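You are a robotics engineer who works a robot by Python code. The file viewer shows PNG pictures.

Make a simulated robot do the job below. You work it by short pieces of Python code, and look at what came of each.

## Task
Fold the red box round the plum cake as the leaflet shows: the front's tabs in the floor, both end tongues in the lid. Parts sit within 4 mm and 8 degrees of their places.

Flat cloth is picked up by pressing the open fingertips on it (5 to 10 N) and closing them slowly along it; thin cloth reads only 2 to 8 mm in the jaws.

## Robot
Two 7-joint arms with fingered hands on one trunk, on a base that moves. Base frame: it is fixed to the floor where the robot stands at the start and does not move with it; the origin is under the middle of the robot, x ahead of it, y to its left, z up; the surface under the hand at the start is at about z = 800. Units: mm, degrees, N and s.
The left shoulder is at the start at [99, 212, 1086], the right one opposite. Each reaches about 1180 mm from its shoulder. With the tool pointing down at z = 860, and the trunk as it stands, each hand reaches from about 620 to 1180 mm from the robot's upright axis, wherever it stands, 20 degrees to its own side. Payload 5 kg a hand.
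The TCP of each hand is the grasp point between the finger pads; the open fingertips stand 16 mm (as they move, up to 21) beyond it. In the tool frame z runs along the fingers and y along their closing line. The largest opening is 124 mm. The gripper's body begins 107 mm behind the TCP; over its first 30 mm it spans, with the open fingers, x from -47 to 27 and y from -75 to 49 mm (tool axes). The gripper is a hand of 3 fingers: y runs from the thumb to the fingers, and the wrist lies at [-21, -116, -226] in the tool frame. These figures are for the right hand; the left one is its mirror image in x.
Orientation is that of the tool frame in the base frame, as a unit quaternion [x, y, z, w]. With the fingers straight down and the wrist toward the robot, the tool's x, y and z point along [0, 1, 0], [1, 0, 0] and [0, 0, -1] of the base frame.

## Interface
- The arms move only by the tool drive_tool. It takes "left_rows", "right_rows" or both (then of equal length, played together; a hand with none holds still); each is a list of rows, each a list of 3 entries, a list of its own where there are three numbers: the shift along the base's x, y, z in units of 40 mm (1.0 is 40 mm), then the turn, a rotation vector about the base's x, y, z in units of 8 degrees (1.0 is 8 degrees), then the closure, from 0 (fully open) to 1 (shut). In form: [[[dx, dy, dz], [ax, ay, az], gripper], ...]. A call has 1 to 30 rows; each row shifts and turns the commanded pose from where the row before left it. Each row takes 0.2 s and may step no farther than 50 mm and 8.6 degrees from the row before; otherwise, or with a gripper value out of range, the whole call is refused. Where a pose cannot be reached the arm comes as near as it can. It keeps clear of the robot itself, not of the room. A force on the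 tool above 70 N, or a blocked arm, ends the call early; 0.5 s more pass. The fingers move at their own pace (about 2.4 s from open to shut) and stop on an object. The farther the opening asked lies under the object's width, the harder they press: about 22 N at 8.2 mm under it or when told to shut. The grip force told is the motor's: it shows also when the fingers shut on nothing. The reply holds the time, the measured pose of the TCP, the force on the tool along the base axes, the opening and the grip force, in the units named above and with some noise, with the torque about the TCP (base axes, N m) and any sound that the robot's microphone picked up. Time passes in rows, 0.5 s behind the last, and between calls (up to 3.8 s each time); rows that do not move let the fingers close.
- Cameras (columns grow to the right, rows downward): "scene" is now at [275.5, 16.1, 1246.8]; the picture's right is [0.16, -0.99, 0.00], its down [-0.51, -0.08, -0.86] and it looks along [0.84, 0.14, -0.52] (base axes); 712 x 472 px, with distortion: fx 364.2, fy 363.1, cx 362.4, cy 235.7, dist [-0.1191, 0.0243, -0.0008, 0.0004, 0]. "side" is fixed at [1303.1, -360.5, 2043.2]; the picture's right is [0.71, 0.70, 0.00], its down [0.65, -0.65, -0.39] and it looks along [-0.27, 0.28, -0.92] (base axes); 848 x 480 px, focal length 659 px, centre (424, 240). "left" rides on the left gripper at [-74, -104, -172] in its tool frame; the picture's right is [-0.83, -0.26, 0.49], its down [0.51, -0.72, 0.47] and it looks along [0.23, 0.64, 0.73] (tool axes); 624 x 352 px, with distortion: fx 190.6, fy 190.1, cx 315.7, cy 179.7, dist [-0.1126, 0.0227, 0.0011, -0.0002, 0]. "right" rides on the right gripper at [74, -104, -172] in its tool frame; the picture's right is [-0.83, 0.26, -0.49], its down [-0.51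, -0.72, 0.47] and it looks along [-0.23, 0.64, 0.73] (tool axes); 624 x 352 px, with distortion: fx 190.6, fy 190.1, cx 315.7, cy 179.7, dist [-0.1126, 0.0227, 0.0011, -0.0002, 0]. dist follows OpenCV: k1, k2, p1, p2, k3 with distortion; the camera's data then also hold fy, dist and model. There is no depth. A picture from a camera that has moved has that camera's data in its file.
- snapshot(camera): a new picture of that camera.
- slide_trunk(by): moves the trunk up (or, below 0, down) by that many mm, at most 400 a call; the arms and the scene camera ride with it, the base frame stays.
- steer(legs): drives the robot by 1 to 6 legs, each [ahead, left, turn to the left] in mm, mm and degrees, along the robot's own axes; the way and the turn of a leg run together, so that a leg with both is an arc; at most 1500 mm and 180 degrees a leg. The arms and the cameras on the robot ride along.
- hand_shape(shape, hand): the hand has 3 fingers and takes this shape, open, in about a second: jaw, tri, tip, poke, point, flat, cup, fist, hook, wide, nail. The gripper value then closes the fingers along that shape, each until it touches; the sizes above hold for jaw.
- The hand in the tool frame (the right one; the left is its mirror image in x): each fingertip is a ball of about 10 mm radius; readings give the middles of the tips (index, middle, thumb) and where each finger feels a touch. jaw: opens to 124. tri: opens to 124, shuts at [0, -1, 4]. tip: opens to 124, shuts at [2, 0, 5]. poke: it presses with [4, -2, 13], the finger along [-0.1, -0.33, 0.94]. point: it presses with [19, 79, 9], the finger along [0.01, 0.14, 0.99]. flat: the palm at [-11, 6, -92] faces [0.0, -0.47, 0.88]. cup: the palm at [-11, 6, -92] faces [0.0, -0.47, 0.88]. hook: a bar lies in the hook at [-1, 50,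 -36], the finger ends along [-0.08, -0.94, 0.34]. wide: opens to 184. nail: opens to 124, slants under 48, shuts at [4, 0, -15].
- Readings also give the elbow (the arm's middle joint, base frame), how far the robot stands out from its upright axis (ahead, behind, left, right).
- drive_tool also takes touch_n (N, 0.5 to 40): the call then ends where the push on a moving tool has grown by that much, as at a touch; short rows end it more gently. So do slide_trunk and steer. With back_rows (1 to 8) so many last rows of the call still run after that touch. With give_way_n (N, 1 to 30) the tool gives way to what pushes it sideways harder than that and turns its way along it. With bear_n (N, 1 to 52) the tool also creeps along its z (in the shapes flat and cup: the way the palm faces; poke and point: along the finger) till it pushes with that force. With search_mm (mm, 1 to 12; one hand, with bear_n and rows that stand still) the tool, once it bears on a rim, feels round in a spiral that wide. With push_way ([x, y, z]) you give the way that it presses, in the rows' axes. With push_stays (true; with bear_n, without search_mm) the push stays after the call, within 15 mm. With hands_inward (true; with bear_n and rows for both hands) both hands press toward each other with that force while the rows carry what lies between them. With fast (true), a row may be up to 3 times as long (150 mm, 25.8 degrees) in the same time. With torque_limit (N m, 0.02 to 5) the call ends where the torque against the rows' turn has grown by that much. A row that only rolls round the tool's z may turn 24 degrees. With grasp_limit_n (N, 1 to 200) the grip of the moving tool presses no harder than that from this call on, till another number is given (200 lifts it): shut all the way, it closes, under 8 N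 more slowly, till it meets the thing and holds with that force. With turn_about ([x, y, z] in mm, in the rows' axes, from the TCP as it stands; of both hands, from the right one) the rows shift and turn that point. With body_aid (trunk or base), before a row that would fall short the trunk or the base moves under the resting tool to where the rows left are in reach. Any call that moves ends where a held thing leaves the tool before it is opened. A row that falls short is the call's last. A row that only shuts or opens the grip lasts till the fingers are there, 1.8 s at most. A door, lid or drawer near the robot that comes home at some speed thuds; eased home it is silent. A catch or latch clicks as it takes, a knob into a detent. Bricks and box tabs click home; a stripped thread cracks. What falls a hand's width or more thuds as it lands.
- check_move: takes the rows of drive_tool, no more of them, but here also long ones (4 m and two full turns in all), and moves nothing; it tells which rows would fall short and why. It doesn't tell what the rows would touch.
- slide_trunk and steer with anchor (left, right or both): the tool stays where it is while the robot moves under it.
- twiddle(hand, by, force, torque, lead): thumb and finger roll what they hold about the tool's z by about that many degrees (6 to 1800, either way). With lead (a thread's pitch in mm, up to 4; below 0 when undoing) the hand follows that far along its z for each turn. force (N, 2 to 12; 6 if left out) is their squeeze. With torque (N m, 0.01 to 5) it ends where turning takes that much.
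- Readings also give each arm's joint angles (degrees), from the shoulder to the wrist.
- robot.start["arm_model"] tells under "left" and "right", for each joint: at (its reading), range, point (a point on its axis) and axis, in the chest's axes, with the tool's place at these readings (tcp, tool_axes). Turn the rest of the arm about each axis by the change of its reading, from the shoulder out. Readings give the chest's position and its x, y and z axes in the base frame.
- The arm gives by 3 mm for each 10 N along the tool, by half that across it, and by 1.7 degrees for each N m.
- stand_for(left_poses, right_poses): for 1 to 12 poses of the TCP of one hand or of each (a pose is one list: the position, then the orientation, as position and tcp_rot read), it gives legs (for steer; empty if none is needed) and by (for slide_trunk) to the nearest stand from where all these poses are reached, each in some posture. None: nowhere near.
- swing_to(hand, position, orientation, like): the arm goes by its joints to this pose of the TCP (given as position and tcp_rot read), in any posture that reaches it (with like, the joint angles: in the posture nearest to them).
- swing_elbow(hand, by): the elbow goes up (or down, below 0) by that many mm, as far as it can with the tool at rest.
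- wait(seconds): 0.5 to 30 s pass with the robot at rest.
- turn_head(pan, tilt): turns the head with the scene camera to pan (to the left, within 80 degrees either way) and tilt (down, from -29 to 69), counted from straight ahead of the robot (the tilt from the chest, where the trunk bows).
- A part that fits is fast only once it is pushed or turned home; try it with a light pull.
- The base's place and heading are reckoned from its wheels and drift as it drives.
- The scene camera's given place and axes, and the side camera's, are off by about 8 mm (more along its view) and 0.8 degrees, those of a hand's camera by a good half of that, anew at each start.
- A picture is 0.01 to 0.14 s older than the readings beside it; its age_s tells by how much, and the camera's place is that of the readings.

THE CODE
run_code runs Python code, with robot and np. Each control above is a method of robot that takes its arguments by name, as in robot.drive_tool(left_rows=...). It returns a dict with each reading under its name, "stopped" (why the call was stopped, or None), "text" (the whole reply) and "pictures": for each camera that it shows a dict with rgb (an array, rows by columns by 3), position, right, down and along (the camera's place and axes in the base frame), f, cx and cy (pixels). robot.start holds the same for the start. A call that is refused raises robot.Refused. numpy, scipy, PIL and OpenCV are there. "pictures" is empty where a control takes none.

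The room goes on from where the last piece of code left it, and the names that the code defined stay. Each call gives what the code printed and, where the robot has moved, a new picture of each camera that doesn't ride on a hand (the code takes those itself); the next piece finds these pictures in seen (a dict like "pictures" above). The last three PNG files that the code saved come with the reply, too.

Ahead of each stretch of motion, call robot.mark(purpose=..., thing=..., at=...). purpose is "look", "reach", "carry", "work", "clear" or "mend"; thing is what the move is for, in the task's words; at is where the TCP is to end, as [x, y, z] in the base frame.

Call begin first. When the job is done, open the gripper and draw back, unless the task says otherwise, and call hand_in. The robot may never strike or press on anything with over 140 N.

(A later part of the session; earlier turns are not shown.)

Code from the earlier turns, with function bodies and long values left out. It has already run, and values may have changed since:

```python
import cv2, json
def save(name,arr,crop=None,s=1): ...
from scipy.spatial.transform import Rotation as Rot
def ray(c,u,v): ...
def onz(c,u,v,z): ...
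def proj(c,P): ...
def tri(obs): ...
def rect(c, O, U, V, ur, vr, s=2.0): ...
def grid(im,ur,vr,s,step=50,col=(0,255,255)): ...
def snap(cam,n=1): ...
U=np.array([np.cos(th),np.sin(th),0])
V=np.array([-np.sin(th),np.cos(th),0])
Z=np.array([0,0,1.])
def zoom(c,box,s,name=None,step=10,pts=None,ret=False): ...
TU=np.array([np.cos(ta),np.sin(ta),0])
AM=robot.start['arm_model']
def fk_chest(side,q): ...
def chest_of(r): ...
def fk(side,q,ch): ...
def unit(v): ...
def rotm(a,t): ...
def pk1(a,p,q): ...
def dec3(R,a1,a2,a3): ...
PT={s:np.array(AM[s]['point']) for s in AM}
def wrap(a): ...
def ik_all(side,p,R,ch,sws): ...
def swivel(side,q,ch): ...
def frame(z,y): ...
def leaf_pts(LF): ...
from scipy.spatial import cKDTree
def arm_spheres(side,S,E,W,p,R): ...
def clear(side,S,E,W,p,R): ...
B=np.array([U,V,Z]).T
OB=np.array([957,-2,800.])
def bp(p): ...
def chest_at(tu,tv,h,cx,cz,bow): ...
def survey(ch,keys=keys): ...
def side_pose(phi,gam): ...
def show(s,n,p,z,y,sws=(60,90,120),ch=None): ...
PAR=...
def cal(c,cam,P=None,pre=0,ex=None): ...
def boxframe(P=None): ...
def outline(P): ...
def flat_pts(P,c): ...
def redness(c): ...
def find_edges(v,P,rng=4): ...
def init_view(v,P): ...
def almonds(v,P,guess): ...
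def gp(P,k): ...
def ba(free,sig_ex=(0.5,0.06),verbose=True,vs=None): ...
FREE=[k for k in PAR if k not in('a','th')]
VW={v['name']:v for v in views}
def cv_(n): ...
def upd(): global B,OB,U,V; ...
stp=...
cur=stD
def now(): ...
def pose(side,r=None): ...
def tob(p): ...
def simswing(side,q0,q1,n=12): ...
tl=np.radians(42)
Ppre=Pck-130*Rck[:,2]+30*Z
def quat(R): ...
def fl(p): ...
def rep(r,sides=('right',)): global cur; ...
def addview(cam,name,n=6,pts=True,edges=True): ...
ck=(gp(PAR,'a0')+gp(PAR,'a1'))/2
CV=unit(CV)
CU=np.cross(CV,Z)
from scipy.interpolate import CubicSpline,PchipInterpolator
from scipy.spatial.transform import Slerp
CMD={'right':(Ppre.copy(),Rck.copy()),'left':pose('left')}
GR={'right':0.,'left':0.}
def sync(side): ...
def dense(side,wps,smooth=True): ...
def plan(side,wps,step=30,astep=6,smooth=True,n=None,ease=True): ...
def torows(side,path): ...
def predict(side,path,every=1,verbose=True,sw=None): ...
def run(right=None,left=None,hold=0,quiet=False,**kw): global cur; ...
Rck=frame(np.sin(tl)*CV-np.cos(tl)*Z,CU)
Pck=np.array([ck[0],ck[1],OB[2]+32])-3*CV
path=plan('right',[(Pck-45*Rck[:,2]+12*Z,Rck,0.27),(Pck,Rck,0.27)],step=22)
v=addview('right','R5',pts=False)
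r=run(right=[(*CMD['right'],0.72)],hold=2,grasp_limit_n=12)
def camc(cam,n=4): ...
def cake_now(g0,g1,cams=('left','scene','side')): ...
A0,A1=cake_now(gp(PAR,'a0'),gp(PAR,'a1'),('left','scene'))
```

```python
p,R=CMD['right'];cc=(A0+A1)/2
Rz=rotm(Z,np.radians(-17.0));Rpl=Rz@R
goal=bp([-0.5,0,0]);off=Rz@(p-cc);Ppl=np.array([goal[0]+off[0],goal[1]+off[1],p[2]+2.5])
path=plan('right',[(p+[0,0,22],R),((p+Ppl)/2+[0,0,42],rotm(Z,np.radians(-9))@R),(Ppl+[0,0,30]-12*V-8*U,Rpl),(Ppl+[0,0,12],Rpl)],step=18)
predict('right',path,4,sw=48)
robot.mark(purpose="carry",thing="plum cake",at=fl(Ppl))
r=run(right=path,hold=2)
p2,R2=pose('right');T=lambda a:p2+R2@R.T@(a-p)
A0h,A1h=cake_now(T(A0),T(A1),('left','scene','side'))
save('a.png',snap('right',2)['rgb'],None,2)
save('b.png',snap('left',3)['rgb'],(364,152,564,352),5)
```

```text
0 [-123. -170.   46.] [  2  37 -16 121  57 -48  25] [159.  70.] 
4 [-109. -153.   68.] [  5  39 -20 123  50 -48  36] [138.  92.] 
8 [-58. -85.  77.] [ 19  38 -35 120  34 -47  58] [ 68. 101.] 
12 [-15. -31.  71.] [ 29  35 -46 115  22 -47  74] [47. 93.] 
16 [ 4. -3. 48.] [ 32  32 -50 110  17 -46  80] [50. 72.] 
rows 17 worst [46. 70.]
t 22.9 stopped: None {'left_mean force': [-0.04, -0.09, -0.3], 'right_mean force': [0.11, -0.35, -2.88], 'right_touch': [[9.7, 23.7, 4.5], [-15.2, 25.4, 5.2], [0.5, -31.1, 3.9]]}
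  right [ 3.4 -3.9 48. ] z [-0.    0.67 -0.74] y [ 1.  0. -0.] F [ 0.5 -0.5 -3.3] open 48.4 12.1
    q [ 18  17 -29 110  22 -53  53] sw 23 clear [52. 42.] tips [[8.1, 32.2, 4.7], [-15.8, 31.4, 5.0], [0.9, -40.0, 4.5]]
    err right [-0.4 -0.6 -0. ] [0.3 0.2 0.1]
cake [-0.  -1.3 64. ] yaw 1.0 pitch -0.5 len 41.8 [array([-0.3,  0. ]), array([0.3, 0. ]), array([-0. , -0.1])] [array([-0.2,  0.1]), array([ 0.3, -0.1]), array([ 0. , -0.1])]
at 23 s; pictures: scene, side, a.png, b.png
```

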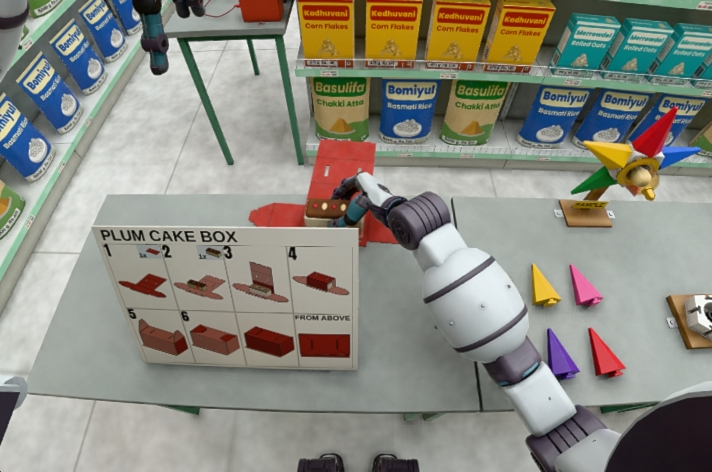

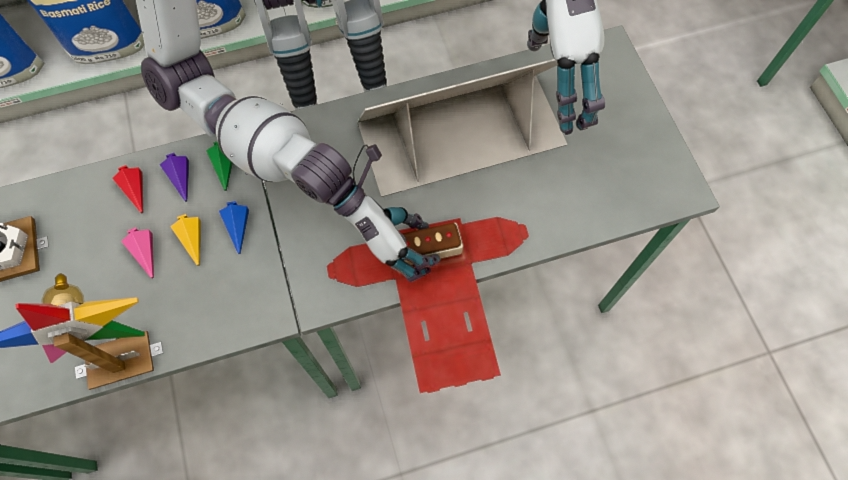

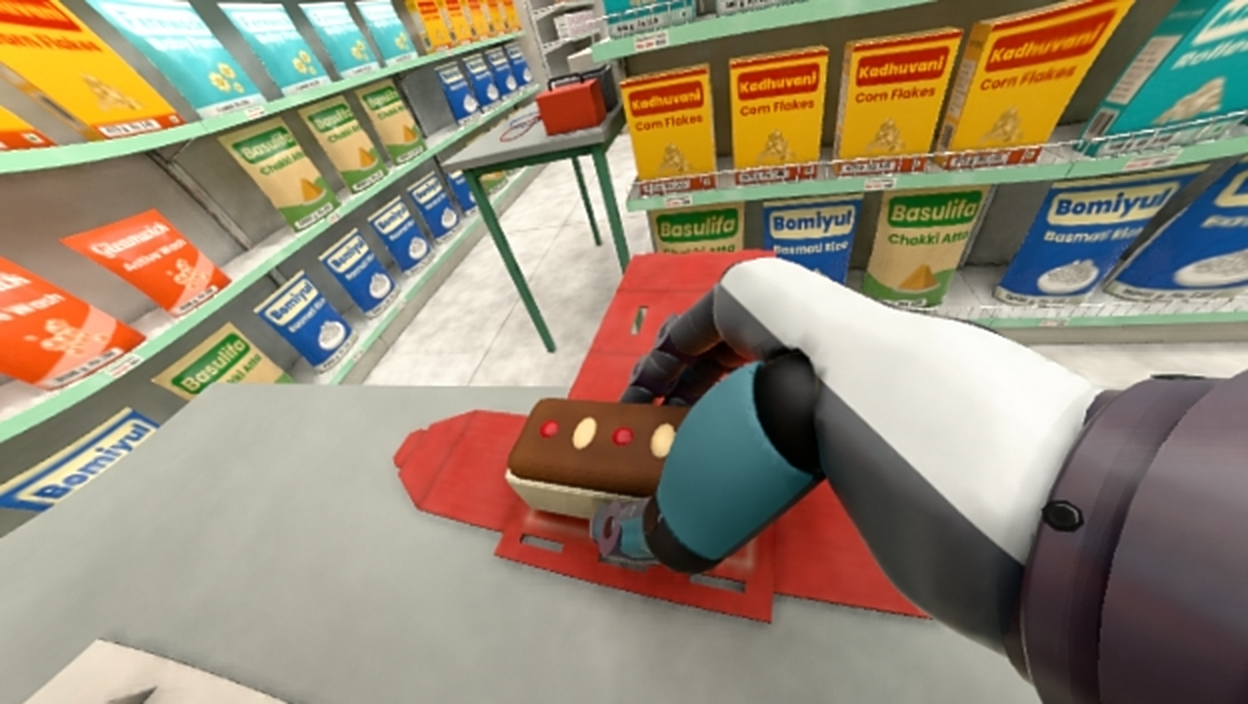

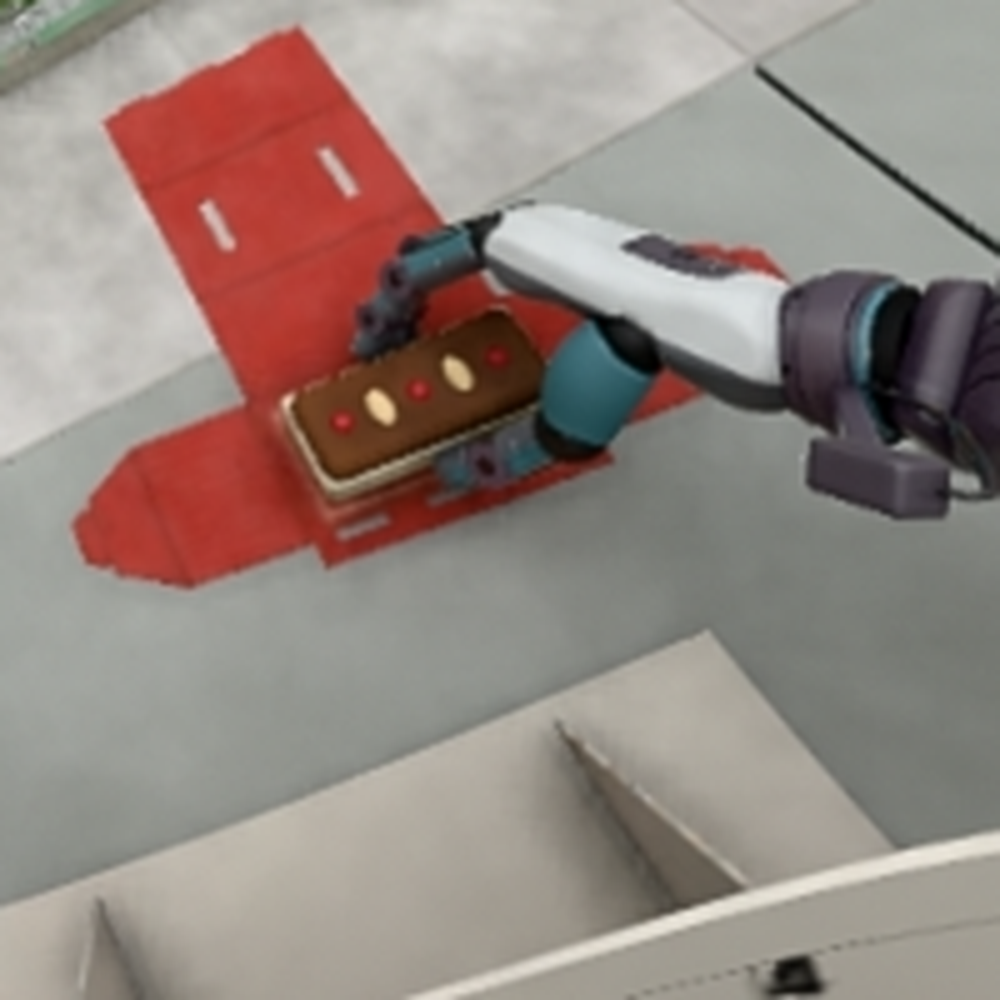

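```python
v=addview('right','R6',pts=False)
p,R=CMD['right'];Rn=rotm(Z,np.radians(-1.0))@R
pn=p-0.4*U+1.3*V
r=run(right=plan('right',[(pn+[0,0,-6],Rn),(pn+[0,0,-14.5],Rn)],n=7,ease=False),touch_n=3)
print(robot.wait(seconds=0.5)['right_mean force'])
A0p,A1p=cake_now(A0h-[0,0,12],A1h-[0,0,12],('left','scene','side'))
def jac6(side,q,ch):
    p,R,pts,ax=fk(side,q,ch);return p,R,np.vstack([np.cross(ax,p-pts).T,ax.T])
def simik(side,q,path,ch,W=None,sub=4):
    q=np.array(q,float);W=np.ones(7) if W is None else np.array(W,float);out=[]
    p0,R0,_=jac6(side,q,ch)
    for P,Q,g in path:
        sl=Slerp([0,1],Rot.from_matrix([R0,Q]))
        for t in list(np.linspace(0,1,sub+1)[1:])+[1]:
            p,R,J=jac6(side,q,ch);e=np.r_[(p0+(P-p0)*t-p)/1000,Rot.from_matrix(sl(t).as_matrix()@R.T).as_rotvec()];J[:3]/=1000
            q+=np.degrees(W*(J.T@np.linalg.solve((J*W)@J.T+1e-6*np.eye(6),e)))
        p0,R0=P,Q;out.append(q.copy())
    return out
qs=simik('right',[5.7,45.0,-25.6,119.5,55.7,-39.0,31.6],path,chest_of(cur));print(qs[-1].round(),swivel('right',qs[-1],chest_of(cur)))
```

```text
t 25.0 stopped: stopped in row 7 (right hand): the force on the tool changed by as much as was asked; the commanded pose now lies on the row's line, as far along as the tool got {'right_touch': [[8.9, 23.9, 5.1], [-15.6, 24.4, 5.2], [0.3, -33.3, 4.1]]}
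  right [ 2.1 -3.1 37.4] z [ 0.01  0.67 -0.74] y [ 1.   -0.02 -0.  ] F [ 1.   0.5 -0.8] open 48.6 11.9
    q [ 17  16 -29 109  20 -52  53] sw 22 clear [50. 40.] tips [[9.2, 30.6, 4.7], [-15.1, 31.8, 4.7], [0.9, -40.0, 4.5]]
    err right [0. 0. 0.] [0. 0. 0.]
[-0.13, -0.42, -1.11]
cake [-1.1  0.2 52.8] yaw -0.2 pitch -0.4 len 42.1 [array([-0.2,  0.1]), array([ 0.3, -0. ]), array([ 0.1, -0.1])] [array([-0.2,  0. ]), array([0.2, 0. ]), array([ 0. , -0.1])]
[ 18.  17. -29. 110.  21. -53.  53.] 22.768841449888335
at 26 s; pictures: scene, side
```

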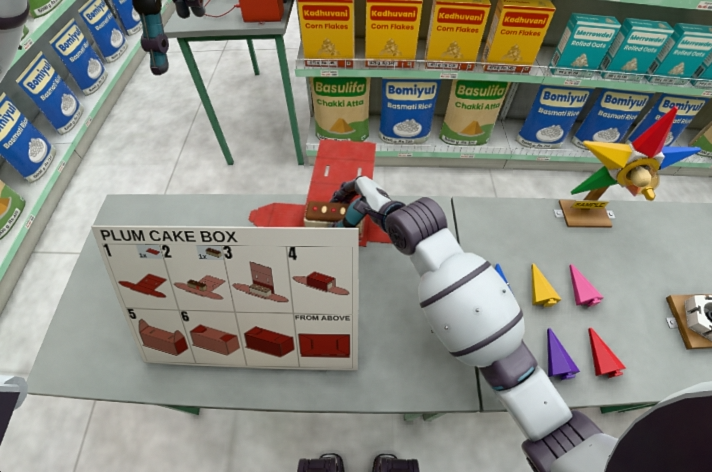

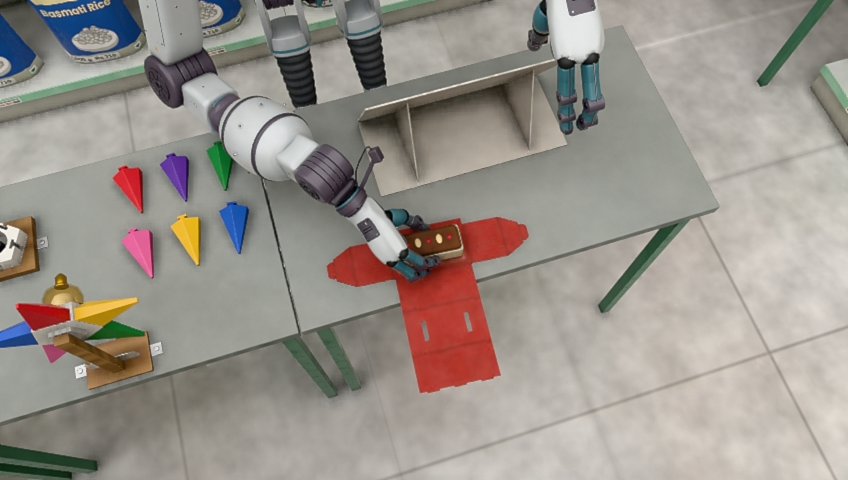

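```python
robot.mark(purpose="clear",thing="plum cake",at=fl(CMD['right'][0]))
p,R=CMD['right']
r=run(right=[(p-[0,0,.6],R,0.6),(p-[0,0,.6],R,0.5),(p-[0,0,.6],R,0.38)],hold=1)
A0p,A1p=cake_now(A0p,A1p,('left','scene','side'))
v=addview('right','R7',pts=False)
ba(FREE,verbose=False)
for n in('R6','R7'): find_edges(VW[n],PAR,1.5)
ba(FREE);upd()
save('a.png',v['c']['rgb'],(180,120,480,340),4)
def predict(side,path,every=3,q0=None,verbose=True):
    ch=chest_of(cur);q=np.array(cur[side+'_joint angles']) if q0 is None else q0;rg=np.array(AM[side]['range']);worst=np.array([999,999,999.]);qs=simik(side,q,path,ch);qp=q
    for i,(q,(P,Q,g)) in enumerate(zip(qs,path)):
        p,R,pts,_=fk(side,q,ch);c=clear(side,pts[1],pts[3],pts[5],p,R);mg=np.minimum(q-rg[:,0],rg[:,1]-q).min();worst=np.minimum(worst,[*c,mg]);j=np.abs(q-qp).max();qp=q
        if verbose and(i%every==0 or i==len(path)-1 or j>25): print(i,tob(p).round(),q.round().astype(int),'sw %.0f'%swivel(side,q,ch),np.round(c),'JUMP' if j>25 else '','LIMIT' if mg<2 else '')
    if verbose: print('rows',len(path),'worst leaf,table,joint',worst.round())
    return qs,worst
```

```text
t 27.5 stopped: None {'left_mean force': [-0.11, 0.15, -0.12], 'right_mean force': [-0.14, -0.2, 0.2]}
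  right [ 4.1 -3.4 35.6] z [ 0.01  0.67 -0.74] y [ 1.   -0.02 -0.01] F [-0.  -0.5  0.3] open 76.5 0.0
    q [ 17  16 -29 109  20 -52  53] sw 21 clear [50. 40.] tips [[8.3, 47.6, 4.9], [-15.1, 47.4, 5.8], [-0.2, -49.6, 4.6]]
    err right [ 2.  -0.3 -1.2] [-0.   0.2 -0. ]
cake [-1.4  0.1 52.5] yaw 0.1 pitch -0.2 len 42.1 [array([-0.2,  0.1]), array([ 0.4, -0.1]), array([ 0.1, -0.1])] [array([-0.2,  0.1]), array([ 0.2, -0. ]), array([-0.1, -0.1])]
S0 260 rms 0.16 [ 0.01  0.02 -0.   -0.    0.    0.  ]
C0 183 rms 0.21 [-0.09  0.14 -0.15  0.03  0.02  0.01]
R0 227 rms 0.17 [ 0.07  0.26  0.39  0.03 -0.05  0.05]
L0 106 rms 0.23 [-0.17  0.01 -0.11  0.02  0.04  0.03]
C1 171 rms 0.18 [-0.1  -0.02 -0.08  0.    0.02 -0.01]
R1 225 rms 0.18 [-0.13 -0.22  0.12 -0.01  0.01 -0.04]
L1 168 rms 0.22 [ 0.26 -0.23  0.11 -0.05 -0.04 -0.03]
C2 161 rms 0.15 [ 0.17  0.06  0.07  0.01 -0.03  0.01]
C3 207 rms 0.25 [-0.08 -0.2   0.09 -0.05  0.02  0.01]
R3 213 rms 0.17 [-0.17 -0.17 -0.09 -0.03  0.03  0.04]
L3 244 rms 0.18 [ 0.04  0.15 -0.07  0.02 -0.01  0.  ]
R4 221 rms 0.32 [ 0.01  0.35 -0.04  0.02  0.03  0.  ]
R5 190 rms 0.23 [-0.09  0.48  0.28  0.02 -0.04  0.04]
R6 155 rms 0.24 [-0.07 -0.21 -0.01  0.01  0.02 -0.04]
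R7 151 rms 0.30 [ 0.39 -0.36 -0.44  0.    0.03 -0.02]
bx 959.77±1.63, by 11.34±1.20, bth -31.74±0.07, tz 800.09±1.51, lip 58.03±0.13, b 79.97±0.30, c 77.84±0.15, end 274.44±0.55, wa 43.91±0.10, s1 155.16±0.50, s2 192.03±0.49, s3 207.10±0.42, f2 23.43±0.42, t2 18.42±1.47, t3 13.42±1.47, sl0 140.24±0.71, sl1 179.97±0.72, sv0 37.64±0.20, sv1 46.98±0.21, dx -0.25±0.89, dy 1.77±1.19, dth 1.24±0.06, sidetx 24.08±4.88, sidety -7.12±6.62, sidetz 4.67±2.06, siderx -0.10±0.28, sidery -0.63±0.22, siderz -0.92±0.10, scenetx 0.23±1.68, scenety 7.11±2.08, scenetz -11.81±1.63, scenerx -0.08±0.08, scenery 0.42±0.09, scenerz -0.37±0.08, lefttx 4.97±1.72, leftty -1.43±1.84, lefttz 4.68±1.59, leftrx -0.12±0.09, leftry -0.01±0.13, leftrz -0.02±0.11, righttx 2.37±1.10, rightty -5.47±1.73, righttz 4.61±1.32, rightrx 0.23±0.05, rightry 0.13±0.06, rightrz 0.46±0.07, a0x 772.42±1.70, a0y -45.74±1.21, a0z 847.88±1.48, a1x 761.70±1.70, a1y -86.37±1.22, a1z 847.92±1.50
at 28 s; pictures: scene, side, a.png
```

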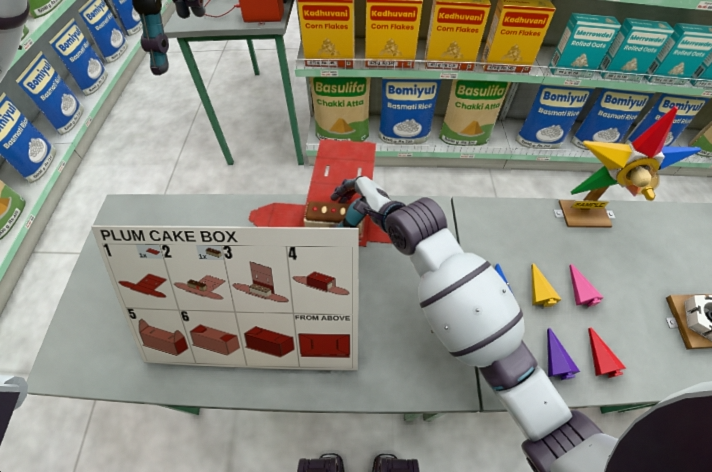

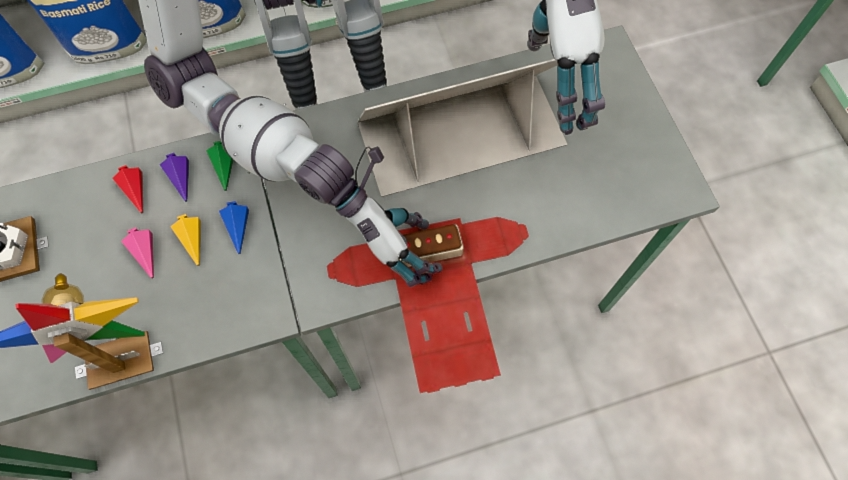

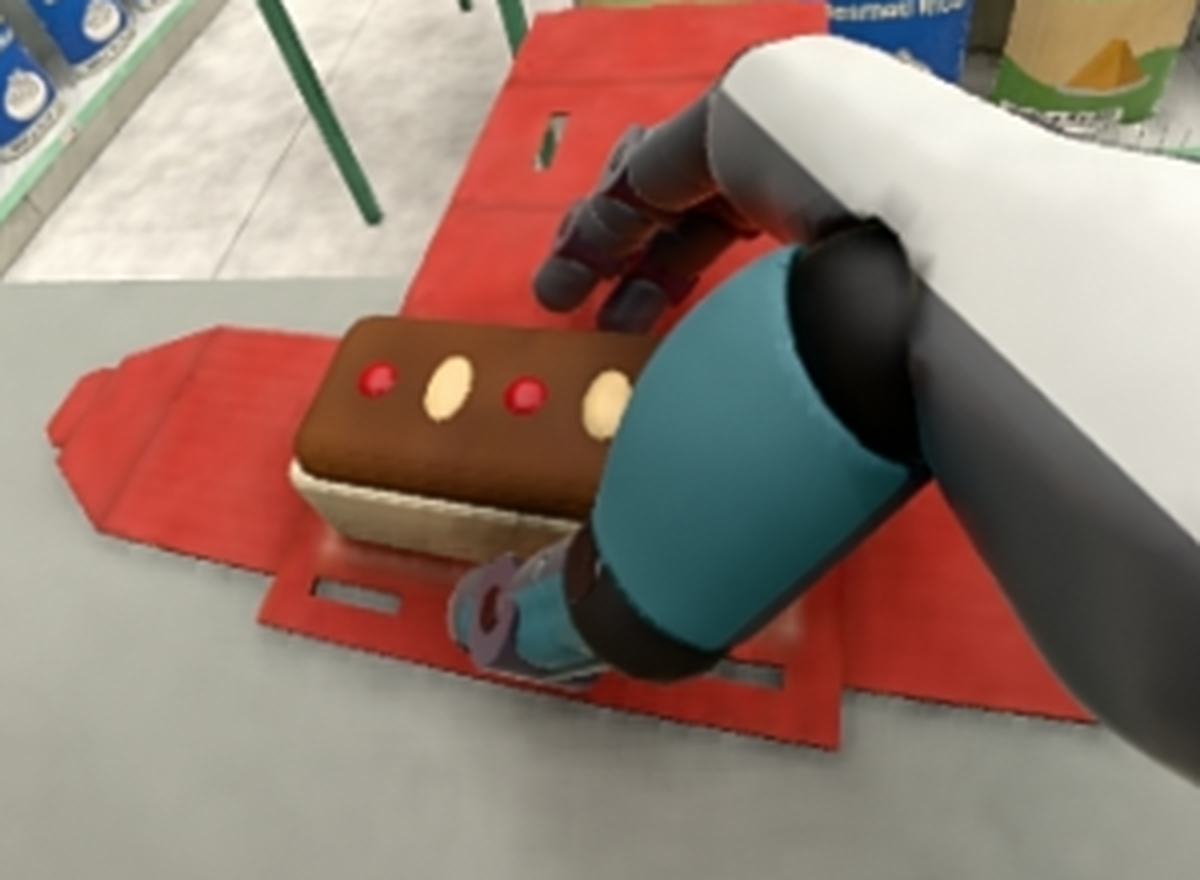

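```python
CAMT={'right':np.array([74,-104,-172.]),'left':np.array([-74,-104,-172.])}
ps=[robot.snapshot(camera='right')['pictures']['right']['position'] for i in range(5)];print(np.array(ps))
def Rb_(z,y): return B@frame(z,y)
TIPS_OPEN=np.array([[9.1,71.5,4.4],[-15.3,71.6,5.1]])
HB=np.array([45,0,1.2]);TH=2.4
def dn(phi):
    f=np.radians(phi);return np.array([np.cos(f),0,np.sin(f)]),np.array([-np.sin(f),0,np.cos(f)])
def lift_pose(phi,ph,rad=150,vv=-67,gap=0,gam=0):
    d,n=dn(phi);Rl=frame(*side_pose(ph,gam));t=TIPS_OPEN@Rl.T;mid=t.mean(0)
    p=HB+rad*d-mid;p=p+n*(-(10+TH/2+gap)-((p+t-HB)@n).max());p[1]=vv-t[:,1].min()
    return bp(p),B@Rl
e0=lift_pose(0,180,vv=-104,gap=10);e1=lift_pose(0,180,gap=6)
R0_=CMD['right'][1];mid=Slerp([0,1],Rot.from_matrix([R0_,e0[1]]))
wps=[(bp([12,-50,92]),mid(0.05).as_matrix(),0.3),(bp([95,-118,125]),mid(0.45).as_matrix(),0.1),(bp([180,-122,95]),mid(0.9).as_matrix(),0),(*e0,0),(*e1,0)]
sync('right')
pa=plan('right',wps,step=25,astep=6.5)
qs,w=predict('right',pa,3)
pl=[(*lift_pose(f,180-f*75/105),0.) for f in np.arange(0,106,5)]
qs2,w=predict('right',pl,3,q0=qs[-1])
for (p,R,g),f in list(zip(pl,np.arange(0,106,5)))[::2]:
    d,n=dn(f);t=tob(p+R@[0,-71.5,2])-HB;print(f,'thumb along %.0f normal %.0f'%(t@d,t@n))
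```

```text
[[ 840.5   14.  1009. ]
 [ 840.5   14.  1009. ]
 [ 840.5   14.  1009. ]
 [ 840.5   14.  1009. ]
 [ 840.5   14.  1009. ]]
0 [  3. -14.  48.] [ 17  17 -28 110  21 -54  54] sw 22 [55. 43.]  
3 [  8. -43.  86.] [ 19  19 -25 114  26 -59  56] sw 25 [75. 46.]  
6 [ 32. -74. 107.] [ 22  19 -20 112  35 -67  61] sw 25 [125.  42.]  
9 [  76. -108.  123.] [ 27  18 -14 105  45 -77  69] sw 24 [133.  45.]  
12 [ 116. -125.  123.] [ 32  16 -10  94  52 -84  79] sw 20 [90. 57.]  
15 [ 155. -129.  111.] [ 38  13  -6  82  57 -89  87] sw 16 [68. 71.]  
18 [ 183. -120.   90.] [ 41  10  -4  71  60 -91  94] sw 11 [70. 67.]  
21 [ 200. -104.   52.] [ 44   7  -3  60  61 -88  95] sw 9 [94. 59.]  
23 [198. -71.  56.] [ 44   5  -4  61  59 -87  96] sw 8 [119.  61.]  
rows 24 worst leaf,table,joint [55. 41. 24.]
0 [198. -71.  62.] [ 44   5  -4  62  59 -88  97] sw 8 [118.  63.]  
3 [210. -71.  94.] [ 49   5  -4  58  60 -95 106] sw 7 [106.  80.]  
6 [214. -71. 124.] [  53    5   -3   54   62 -102  115] sw 6 [104.  96.]  
9 [208. -71. 150.] [  56    4   -2   51   64 -108  124] sw 5 [105. 111.]  
12 [191. -71. 170.] [  57    3    0   52   67 -115  135] sw 3 [108. 122.]  LIMIT
15 [163. -71. 181.] [  55    2    3   55   70 -120  147] sw -0 [112. 129.]  LIMIT
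18 [127. -71. 179.] [  51    0    6   59   74 -125  159] sw -4 [116. 131.]  LIMIT
21 [ 87. -71. 165.] [  47   -2    9   63   78 -129  170] sw -8 [123. 106.]  LIMIT
rows 22 worst leaf,table,joint [104.  63. -14.]
0 thumb along 153 normal 132
10 thumb along 195 normal 121
20 thumb along 233 normal 98
30 thumb along 264 normal 66
40 thumb along 284 normal 27
50 thumb along 293 normal -16
60 thumb along 289 normal -58
70 thumb along 272 normal -96
80 thumb along 245 normal -127
90 thumb along 209 normal -147
100 thumb along 168 normal -155
at 28 s; pictures: none, as the robot has not moved
```

```python
LB,LL,LFr=70.,90.,69.
def chain(a1,a2,a3):
    p1=HB+LB*dn(a1)[0];p2=p1+LL*dn(a1+a2)[0];return p1,p2,p2+LFr*dn(a1+a2+a3)[0]
def pinch_pose(a1,a2,a3,dp=38,gam=0,vv=-67,lag=0):
    p1,p2,p3=chain(a1,a2,a3);f=a1+a2+a3;d,n=dn(f);Rl=frame(*side_pose(f+lag,gam));p=p2+dp*d;p[1]=vv
    return bp(p-Rl@[0,0,4.5]),B@Rl
def interp_angles(keys,n):
    keys=np.array(keys,float);t=np.r_[0,np.cumsum(np.maximum(np.abs(np.diff(keys.sum(1))),np.abs(np.diff(keys,axis=0)).max(1)))]
    return PchipInterpolator(t,keys)(np.linspace(0,t[-1],n+1)[1:])
for sw in (60,75,90,105):
    s=[o for o in ik_all('right',*e0,chest_of(cur),[sw]) if o[1][5]<0]
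    if not s: print(sw,'none');continue
    q=s[0][1]
    qs2,w=predict('right',[(*e1,0)]+pl,q0=q,verbose=False)
    mv=[(*pinch_pose(100,0,5),0)]
    ro=[(*pinch_pose(*a),1) for a in interp_angles([(100,0,5),(90,25,70),(80,40,110),(65,100,95),(85,75,95)],30)]
    qs3,w3=predict('right',mv+ro,q0=qs2[-1],verbose=False)
    print(sw,q.round(),qs2[-1].round(),w.round(),'|',qs3[0].round(),qs3[15].round(),qs3[-1].round(),w3.round())
```

```text
60 [ 55.  29. -52.  61. 104. -63.  98.] [ 59.  28. -53.  63. 132. -95. 161.] [41. 61. 11.] | [ 53.  36. -52.  83. 133. -87. 168.] [ 33.  48. -51. 113.  67. -30. 115.] [ 26.  45. -57. 103.  50.   7.  90.] [ 56. -37.   4.]
75 [ 63.  33. -69.  61. 119. -55.  95.] [ 68.  32. -72.  63. 146. -89. 154.] [32. 61. 18.] | [ 65.  41. -72.  83. 146. -80. 159.] [ 50.  54. -73. 113.  62. -18. 129.] [ 23.  44. -53. 103.  25.   5. 112.] [ 47. -37.  13.]
90 [ 71.  34. -86.  61. 135. -49.  89.] [ 78.  33. -92.  63. 161. -85. 146.] [30. 61.  3.] | [ 78.  42. -93.  83. 160. -75. 149.] [ 62.  55. -88. 113.  49. -11. 147.] [ 22.  43. -51. 103.   9.   5. 128.] [ 48. -37.   4.]
105 [  80.   34. -104.   61.  154.  -45.   80.] [  87.   31. -112.   63.  176.  -83.  137.] [ 34.  61. -12.] | [  91.   40. -113.   83.  175.  -72.  138.] [  97.   46. -134.  113.  119.   17.   93.] [  82.   41. -134.  103.  103.   50.   69.] [ 60. -37. -11.]
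at 28 s; pictures: none, as the robot has not moved
```

```python
ST=cKDTree(stp)
def stardist(side,q):
    p,R,pts,_=fk(side,q,chest_of(cur));c,r=arm_spheres(side,pts[1],pts[3],pts[5],p,R);d,i=ST.query(c);j=np.argmin(d-r);return round((d-r)[j]),tob(c[j]).round(),tob(stp[i[j]]).round()
for gam,phe,sw in ((0,110,45),(0,110,60),(15,105,45),(15,105,60),(15,105,75),(25,105,45),(25,105,60)):
    e0=lift_pose(0,180,vv=-106,gap=10,gam=gam,rad=155);e1=lift_pose(0,180,gap=6,gam=gam,rad=155)
    pl=[(*lift_pose(f,180-f*(180-phe)/105,gam=gam,rad=155),0.) for f in np.arange(0,106,5)]
    q=[o for o in ik_all('right',*e0,chest_of(cur),[sw]) if o[1][5]<0][0][1]
    qs2,w=predict('right',[(*e1,0)]+pl,q0=q,verbose=False)
    mv=[(*pinch_pose(100,0,5,42,25,-63),0)]
    ro=[(*pinch_pose(*a,42,25,-63),1) for a in interp_angles([(100,0,5),(90,25,70),(80,40,110),(60,100,95),(85,70,95)],30)]
    qs3,w3=predict('right',mv+ro,q0=qs2[-1],verbose=False)
    print(gam,sw,q.round(),qs2[-1].round(),w.round(),'|',qs3[0].round(),qs3[15].round(),qs3[-1].round(),w3.round())
    print('     ',min([stardist('right',x) for x in [q]+qs2+qs3],key=lambda a:a[0]))
```

```text
0 45 [ 50.  24. -36.  60.  91. -71.  99.] [  52.   23.  -35.   67.  117. -101.  164.] [56. 66.  8.] | [  43.   19.  -30.   68.  131. -109.  155.] [ 29.  32. -30. 108.  69. -69.  88.] [ 16.  33. -29. 112.  52. -42.  67.] [97. 39.  6.]
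      (49, array([  42., -380.,  189.]), array([  72., -491.,  244.]))
0 60 [ 56.  29. -52.  60. 104. -63.  97.] [ 59.  30. -54.  67. 131. -93. 159.] [40. 66. 13.] | [  50.   27.  -48.   68.  144. -102.  147.] [ 39.  43. -47. 108.  76. -56.  92.] [ 25.  43. -45. 112.  48. -32.  82.] [74. 39. 13.]
      (33, array([   4., -408.,  212.]), array([  72., -491.,  244.]))
15 45 [ 60.  18. -39.  41.  94. -84.  81.] [  52.   15.  -29.   51.  120. -113.  155.] [75. 90.  1.] | [  42.   17.  -26.   68.  127. -111.  157.] [ 28.  29. -26. 108.  67. -72.  86.] [ 14.  30. -26. 112.  52. -45.  64.] [102.  39.   4.]
      (49, array([  55., -368.,  216.]), array([  72., -491.,  244.]))
15 60 [ 64.  21. -55.  41. 108. -79.  80.] [  57.   21.  -48.   51.  135. -106.  149.] [61. 90.  6.] | [  48.   26.  -44.   68.  141. -103.  149.] [ 37.  41. -43. 108.  75. -59.  92.] [ 23.  41. -41. 112.  50. -34.  79.] [79. 39. 12.]
      (38, array([  60., -377.,  226.]), array([  72., -491.,  244.]))
15 75 [ 69.  24. -71.  41. 122. -74.  78.] [  64.   25.  -66.   51.  149. -101.  143.] [49. 90. 10.] | [ 57.  31. -63.  68. 153. -98. 140.] [ 51.  48. -63. 108.  81. -45.  95.] [ 35.  48. -58. 112.  42. -25.  95.] [61. 39. 11.]
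      (30, array([  22., -396.,  256.]), array([  72., -491.,  244.]))
25 45 [ 78.   2. 137.   7. -88. -93.  52.] [ 3863.  -198. -1386.    41.  -521.  -469.  4794.] [  -75.   -32. -5017.] | [ 3870.  -208. -1388.    68.  -524.  -455.  4789.] [ 3885.  -222. -1395.   108.  -575.  -366.  4739.] [ 3878.  -220. -1400.   112.  -587.  -330.  4721.] [   58.    39. -4617.]
      (58, array([  26., -371.,  288.]), array([  72., -491.,  244.]))
25 60 [ 78.   2. 122.   7. -73. -93.  52.] [ 6563. -5036.  -348.  5017. -4982.  1317.  3709.] [   79.   -42. -6393.] | [ 6574. -5034.  -351.  4990. -4987.  1324.  3694.] [ 6589. -5018.  -334.  4950. -4984.  1418.  3581.] [ 6537. -4996.  -267.  4946. -5009.  1449.  3538.] [  120.    39. -6423.]
      (79, array([  84., -337.,  214.]), array([  72., -491.,  244.]))
at 28 s; pictures: none, as the robot has not moved
```

```python
def hand_spheres(side,g):
    yt=10.5+61*(1-g);out=[]
    for x in (8.5,-15.5):
        K=np.array([x,35,-88.]);T=np.array([x,yt,4.5]);m=(K+T)/2;d=T-K;L=np.linalg.norm(d);nn=np.array([0,d[2],-d[1]])/L;Pp=m+nn*np.sqrt(max(53**2-L*L/4,0))
        out+=[(K+(Pp-K)*t,14) for t in(0,.5,1)]+[(Pp+(T-Pp)*t,12) for t in(.3,.55)]+[(Pp+(T-Pp)*.8,10),(T,10)]
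    T=np.array([0,-yt,3.5]);D=np.array([0,-yt-10*g,-20]);M=np.array([0,-38-30*(1-g),-55]);Bs=np.array([0,-35,-100])
    out+=[(T,10),((T+D)/2,10),(D,12.5),((D+M)/2,13),(M,18),((M+Bs)/2,25),(Bs,25)]
    out+=[(np.array([-5,10,-108.]),32),(np.array([-10,-25,-130.]),40),(np.array([-18,-70,-170.]),48),(np.array([74,-104,-172.]),25)]
    c=np.array([o[0] for o in out],float)
    if side=='left': c[:,0]*=-1
    return c,np.array([o[1] for o in out],float)
ANG=dict(a1=0.,a2=0.,a3=0.,r1=0.,r2=0.,r3=0.,l1=0.,l2=0.,l3=0.)
WH,FLp,TG=75.4,36.6,15.1
def echain(sg,b1,b2,b3):
    e=lambda f:np.array([0,sg*np.cos(np.radians(f)),np.sin(np.radians(f))])
    p0=np.array([0,sg*80,1.2]);p1=p0+WH*e(b1);p2=p1+FLp*e(b1+b2);return p0,p1,p2,p2+TG*e(b1+b2+b3)
def panels(A):
    p1,p2,p3=chain(A['a1'],A['a2'],A['a3']);v=np.array([0,77.8,0]);u=np.array([1.,0,0])
    Q={'floor':np.array([[-58,-80,1.2],[-58,80,1.2],[45,80,1.2],[45,-80,1.2]])}
    for n,a,b in(('back',HB,p1),('lid',p1,p2),('front',p2,p3)): Q[n]=np.array([a-v,a+v,b+v,b-v])
    for s,sg in(('r',-1),('l',1)):
        e=echain(sg,A[s+'1'],A[s+'2'],A[s+'3'])
        for n,a,b,wa,wb in(('wall',e[0],e[1],44,44),('flap',e[1],e[2],44,23.4),('tongue',e[2],e[3],18.4,13.4)): Q[s+n]=np.array([a-u*wa,a+u*wa,b+u*wb,b-u*wb])
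    return Q
def qdist(q,P):
    n=unit(np.cross(q[1]-q[0],q[3]-q[0]));h=(P-q[0])@n;ins=np.ones(len(P),bool);de=np.full(len(P),1e9)
    for i in range(4):
        a,b=q[i],q[(i+1)%4];ins&=(np.cross(b-a,P-a)@n)>=0;t=np.clip((P-a)@(b-a)/((b-a)@(b-a)),0,1);de=np.minimum(de,np.linalg.norm(P-a-t[:,None]*(b-a),axis=1))
    return np.where(ins,np.abs(h),de)-1.2
def handclear(side,p,R,g,A=None,sph=None):
    c,r=sph if sph is not None else hand_spheres(side,g);W=p+c@R.T;P=(W-OB)@B;o={k:(qdist(q,P)-r).min() for k,q in panels(A or ANG).items()}
    o['cake']=(np.linalg.norm(np.maximum(np.abs(P-[-1.4,0,27])-[27,65,25],0),axis=1)-r).min()
    tu=W@TU;o['table']=(np.hypot(np.maximum(tu-EDGE,0),np.maximum(P[:,2],0))-r).min()
    return {k:int(round(x)) for k,x in sorted(o.items(),key=lambda a:a[1])[:4]}
EDGE=bp([90,-40,0])@TU;print(EDGE,[ (onz(cv_('S0'),*x,OB[2])@TU).round() for x in((298,331),(718,207))])
e0=lift_pose(0,180,vv=-110,gap=10,rad=155);e1=lift_pose(0,180,gap=6,rad=155)
epre=(e0[0]+45*Z-15*V,e0[1])
q1=[o for o in ik_all('right',*epre,chest_of(cur),[62]) if o[1][5]<0][0][1]
p,R=CMD['right'];pa=plan('right',[(p-35*R[:,2]+15*Z,R,0.3),(bp([15,-75,135]),R,0.15)],step=26)
qs,w=predict('right',pa,2)
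for P_,R_,g in pa: print(handclear('right',P_,R_,g))
for t in np.linspace(0,1,9):
    q=qs[-1]+(q1-qs[-1])*t;p_,R_,pts,_=fk('right',q,chest_of(cur));print(tob(p_).round(),np.round(clear('right',pts[1],pts[3],pts[5],p_,R_)),handclear('right',p_,R_,0.1))
```

```text
930.0255338179971 [np.float64(932.0), np.float64(918.0)]
0 [  2. -12.  48.] [ 17  17 -28 110  21 -54  54] sw 22 [52. 43.]  
2 [  4. -36.  88.] [ 18  19 -26 115  24 -58  54] sw 25 [62. 48.]  
4 [ 11. -65. 124.] [ 20  22 -24 118  27 -61  55] sw 28 [86. 51.]  
5 [ 15. -75. 135.] [ 20  23 -23 119  29 -62  55] sw 29 [98. 52.]  
rows 6 worst leaf,table,joint [52. 43. 25.]
{'cake': 10, 'back': 22, 'floor': 23, 'table': 24}
{'cake': 15, 'back': 40, 'floor': 41, 'table': 42}
{'cake': 29, 'back': 61, 'floor': 62, 'table': 64}
{'cake': 47, 'back': 82, 'floor': 84, 'table': 84}
{'cake': 62, 'back': 97, 'table': 100, 'floor': 100}
{'cake': 73, 'back': 109, 'table': 111, 'floor': 113}
[ 15. -75. 135.] [98. 52.] {'cake': 74, 'back': 109, 'table': 111, 'floor': 114}
[ 22. -53. 113.] [115.  54.] {'cake': 57, 'back': 73, 'table': 76, 'lid': 79}
[ 32. -39.  95.] [139.  67.] {'back': 44, 'table': 46, 'lid': 51, 'cake': 51}
[ 46. -35.  83.] [165.  61.] {'back': 21, 'table': 23, 'lid': 29, 'floor': 45}
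[ 65. -39.  75.] [140.  41.] {'back': 5, 'table': 9, 'lid': 10, 'floor': 45}
[ 91. -50.  72.] [109.  33.] {'back': -4, 'lid': -4, 'table': 13, 'front': 48}
[123. -69.  75.] [76. 38.] {'lid': -5, 'back': 6, 'table': 30, 'front': 36}
[161. -95.  82.] [41. 54.] {'lid': 11, 'front': 23, 'back': 36, 'table': 54}
[ 203. -129.   96.] [ 4. 77.] {'lid': 45, 'front': 45, 'table': 78, 'back': 80}
at 28 s; pictures: none, as the robot has not moved
```

```python
def arm_spheres(side,S,E,W,p,R):
    sx=1 if side=='right' else -1
    out=[(S+(E-S)*t,70) for t in np.linspace(0,1,8)]+[(E+(W-E)*t,r) for t,r in((.1,58),(.2,55),(.3,58),(.4,68),(.5,72),(.6,72),(.7,66),(.8,52),(.9,50))]+[(W,72)]
    for pt,r in (((-21,-75,-172),48),((-12,-35,-135),42),((-8,5,-108),35),((-5,35,-88),28),((74,-104,-172),28)):
        out.append((p+R@(np.array(pt)*[sx,1,1]),r))
    return np.array([o[0] for o in out]),np.array([o[1] for o in out])
def draw_sph(c,C,Rr,box,s,im=None):
    im=zoom(c,box,s,None,20,ret=True) if im is None else im
    for X,r in zip(C,Rr):
        x=proj(c,X);d=unit(X-c['position']);e=unit(np.cross(d,c['down']));f=np.cross(d,e);a=np.linspace(0,2*np.pi,30)[:,None]
        if (X-c['position'])@c['along']<60: continue
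        q=(proj(c,X+r*(np.cos(a)*e+np.sin(a)*f))+.5-box[:2])*s;cv2.polylines(im,[q.round().astype(np.int32)],True,(0,255,0),1,cv2.LINE_AA)
    return im
p,R,pts,_=fk('right',cur['right_joint angles'],chest_of(cur));p,R=pose('right')
C_,r_=arm_spheres('right',pts[1],pts[3],pts[5],p,R);hc,hr=hand_spheres('right',0.38);hc=p+hc@R.T
cs=camc('side',1);cc=camc('scene',1);cl=camc('left',2)
save('a.png',draw_sph(cs,np.vstack([C_[6:],hc,stp[::3]]),np.r_[r_[6:],hr,np.full(len(stp[::3]),3)],(0,30,480,400),3))
save('b.png',draw_sph(cc,np.vstack([C_[6:],hc]),np.r_[r_[6:],hr],(290,150,640,472),3))
save('c.png',draw_sph(cl,hc,hr,(410,170,570,280),8))
```

```text
at 28 s; pictures: a.png, b.png, c.png
```

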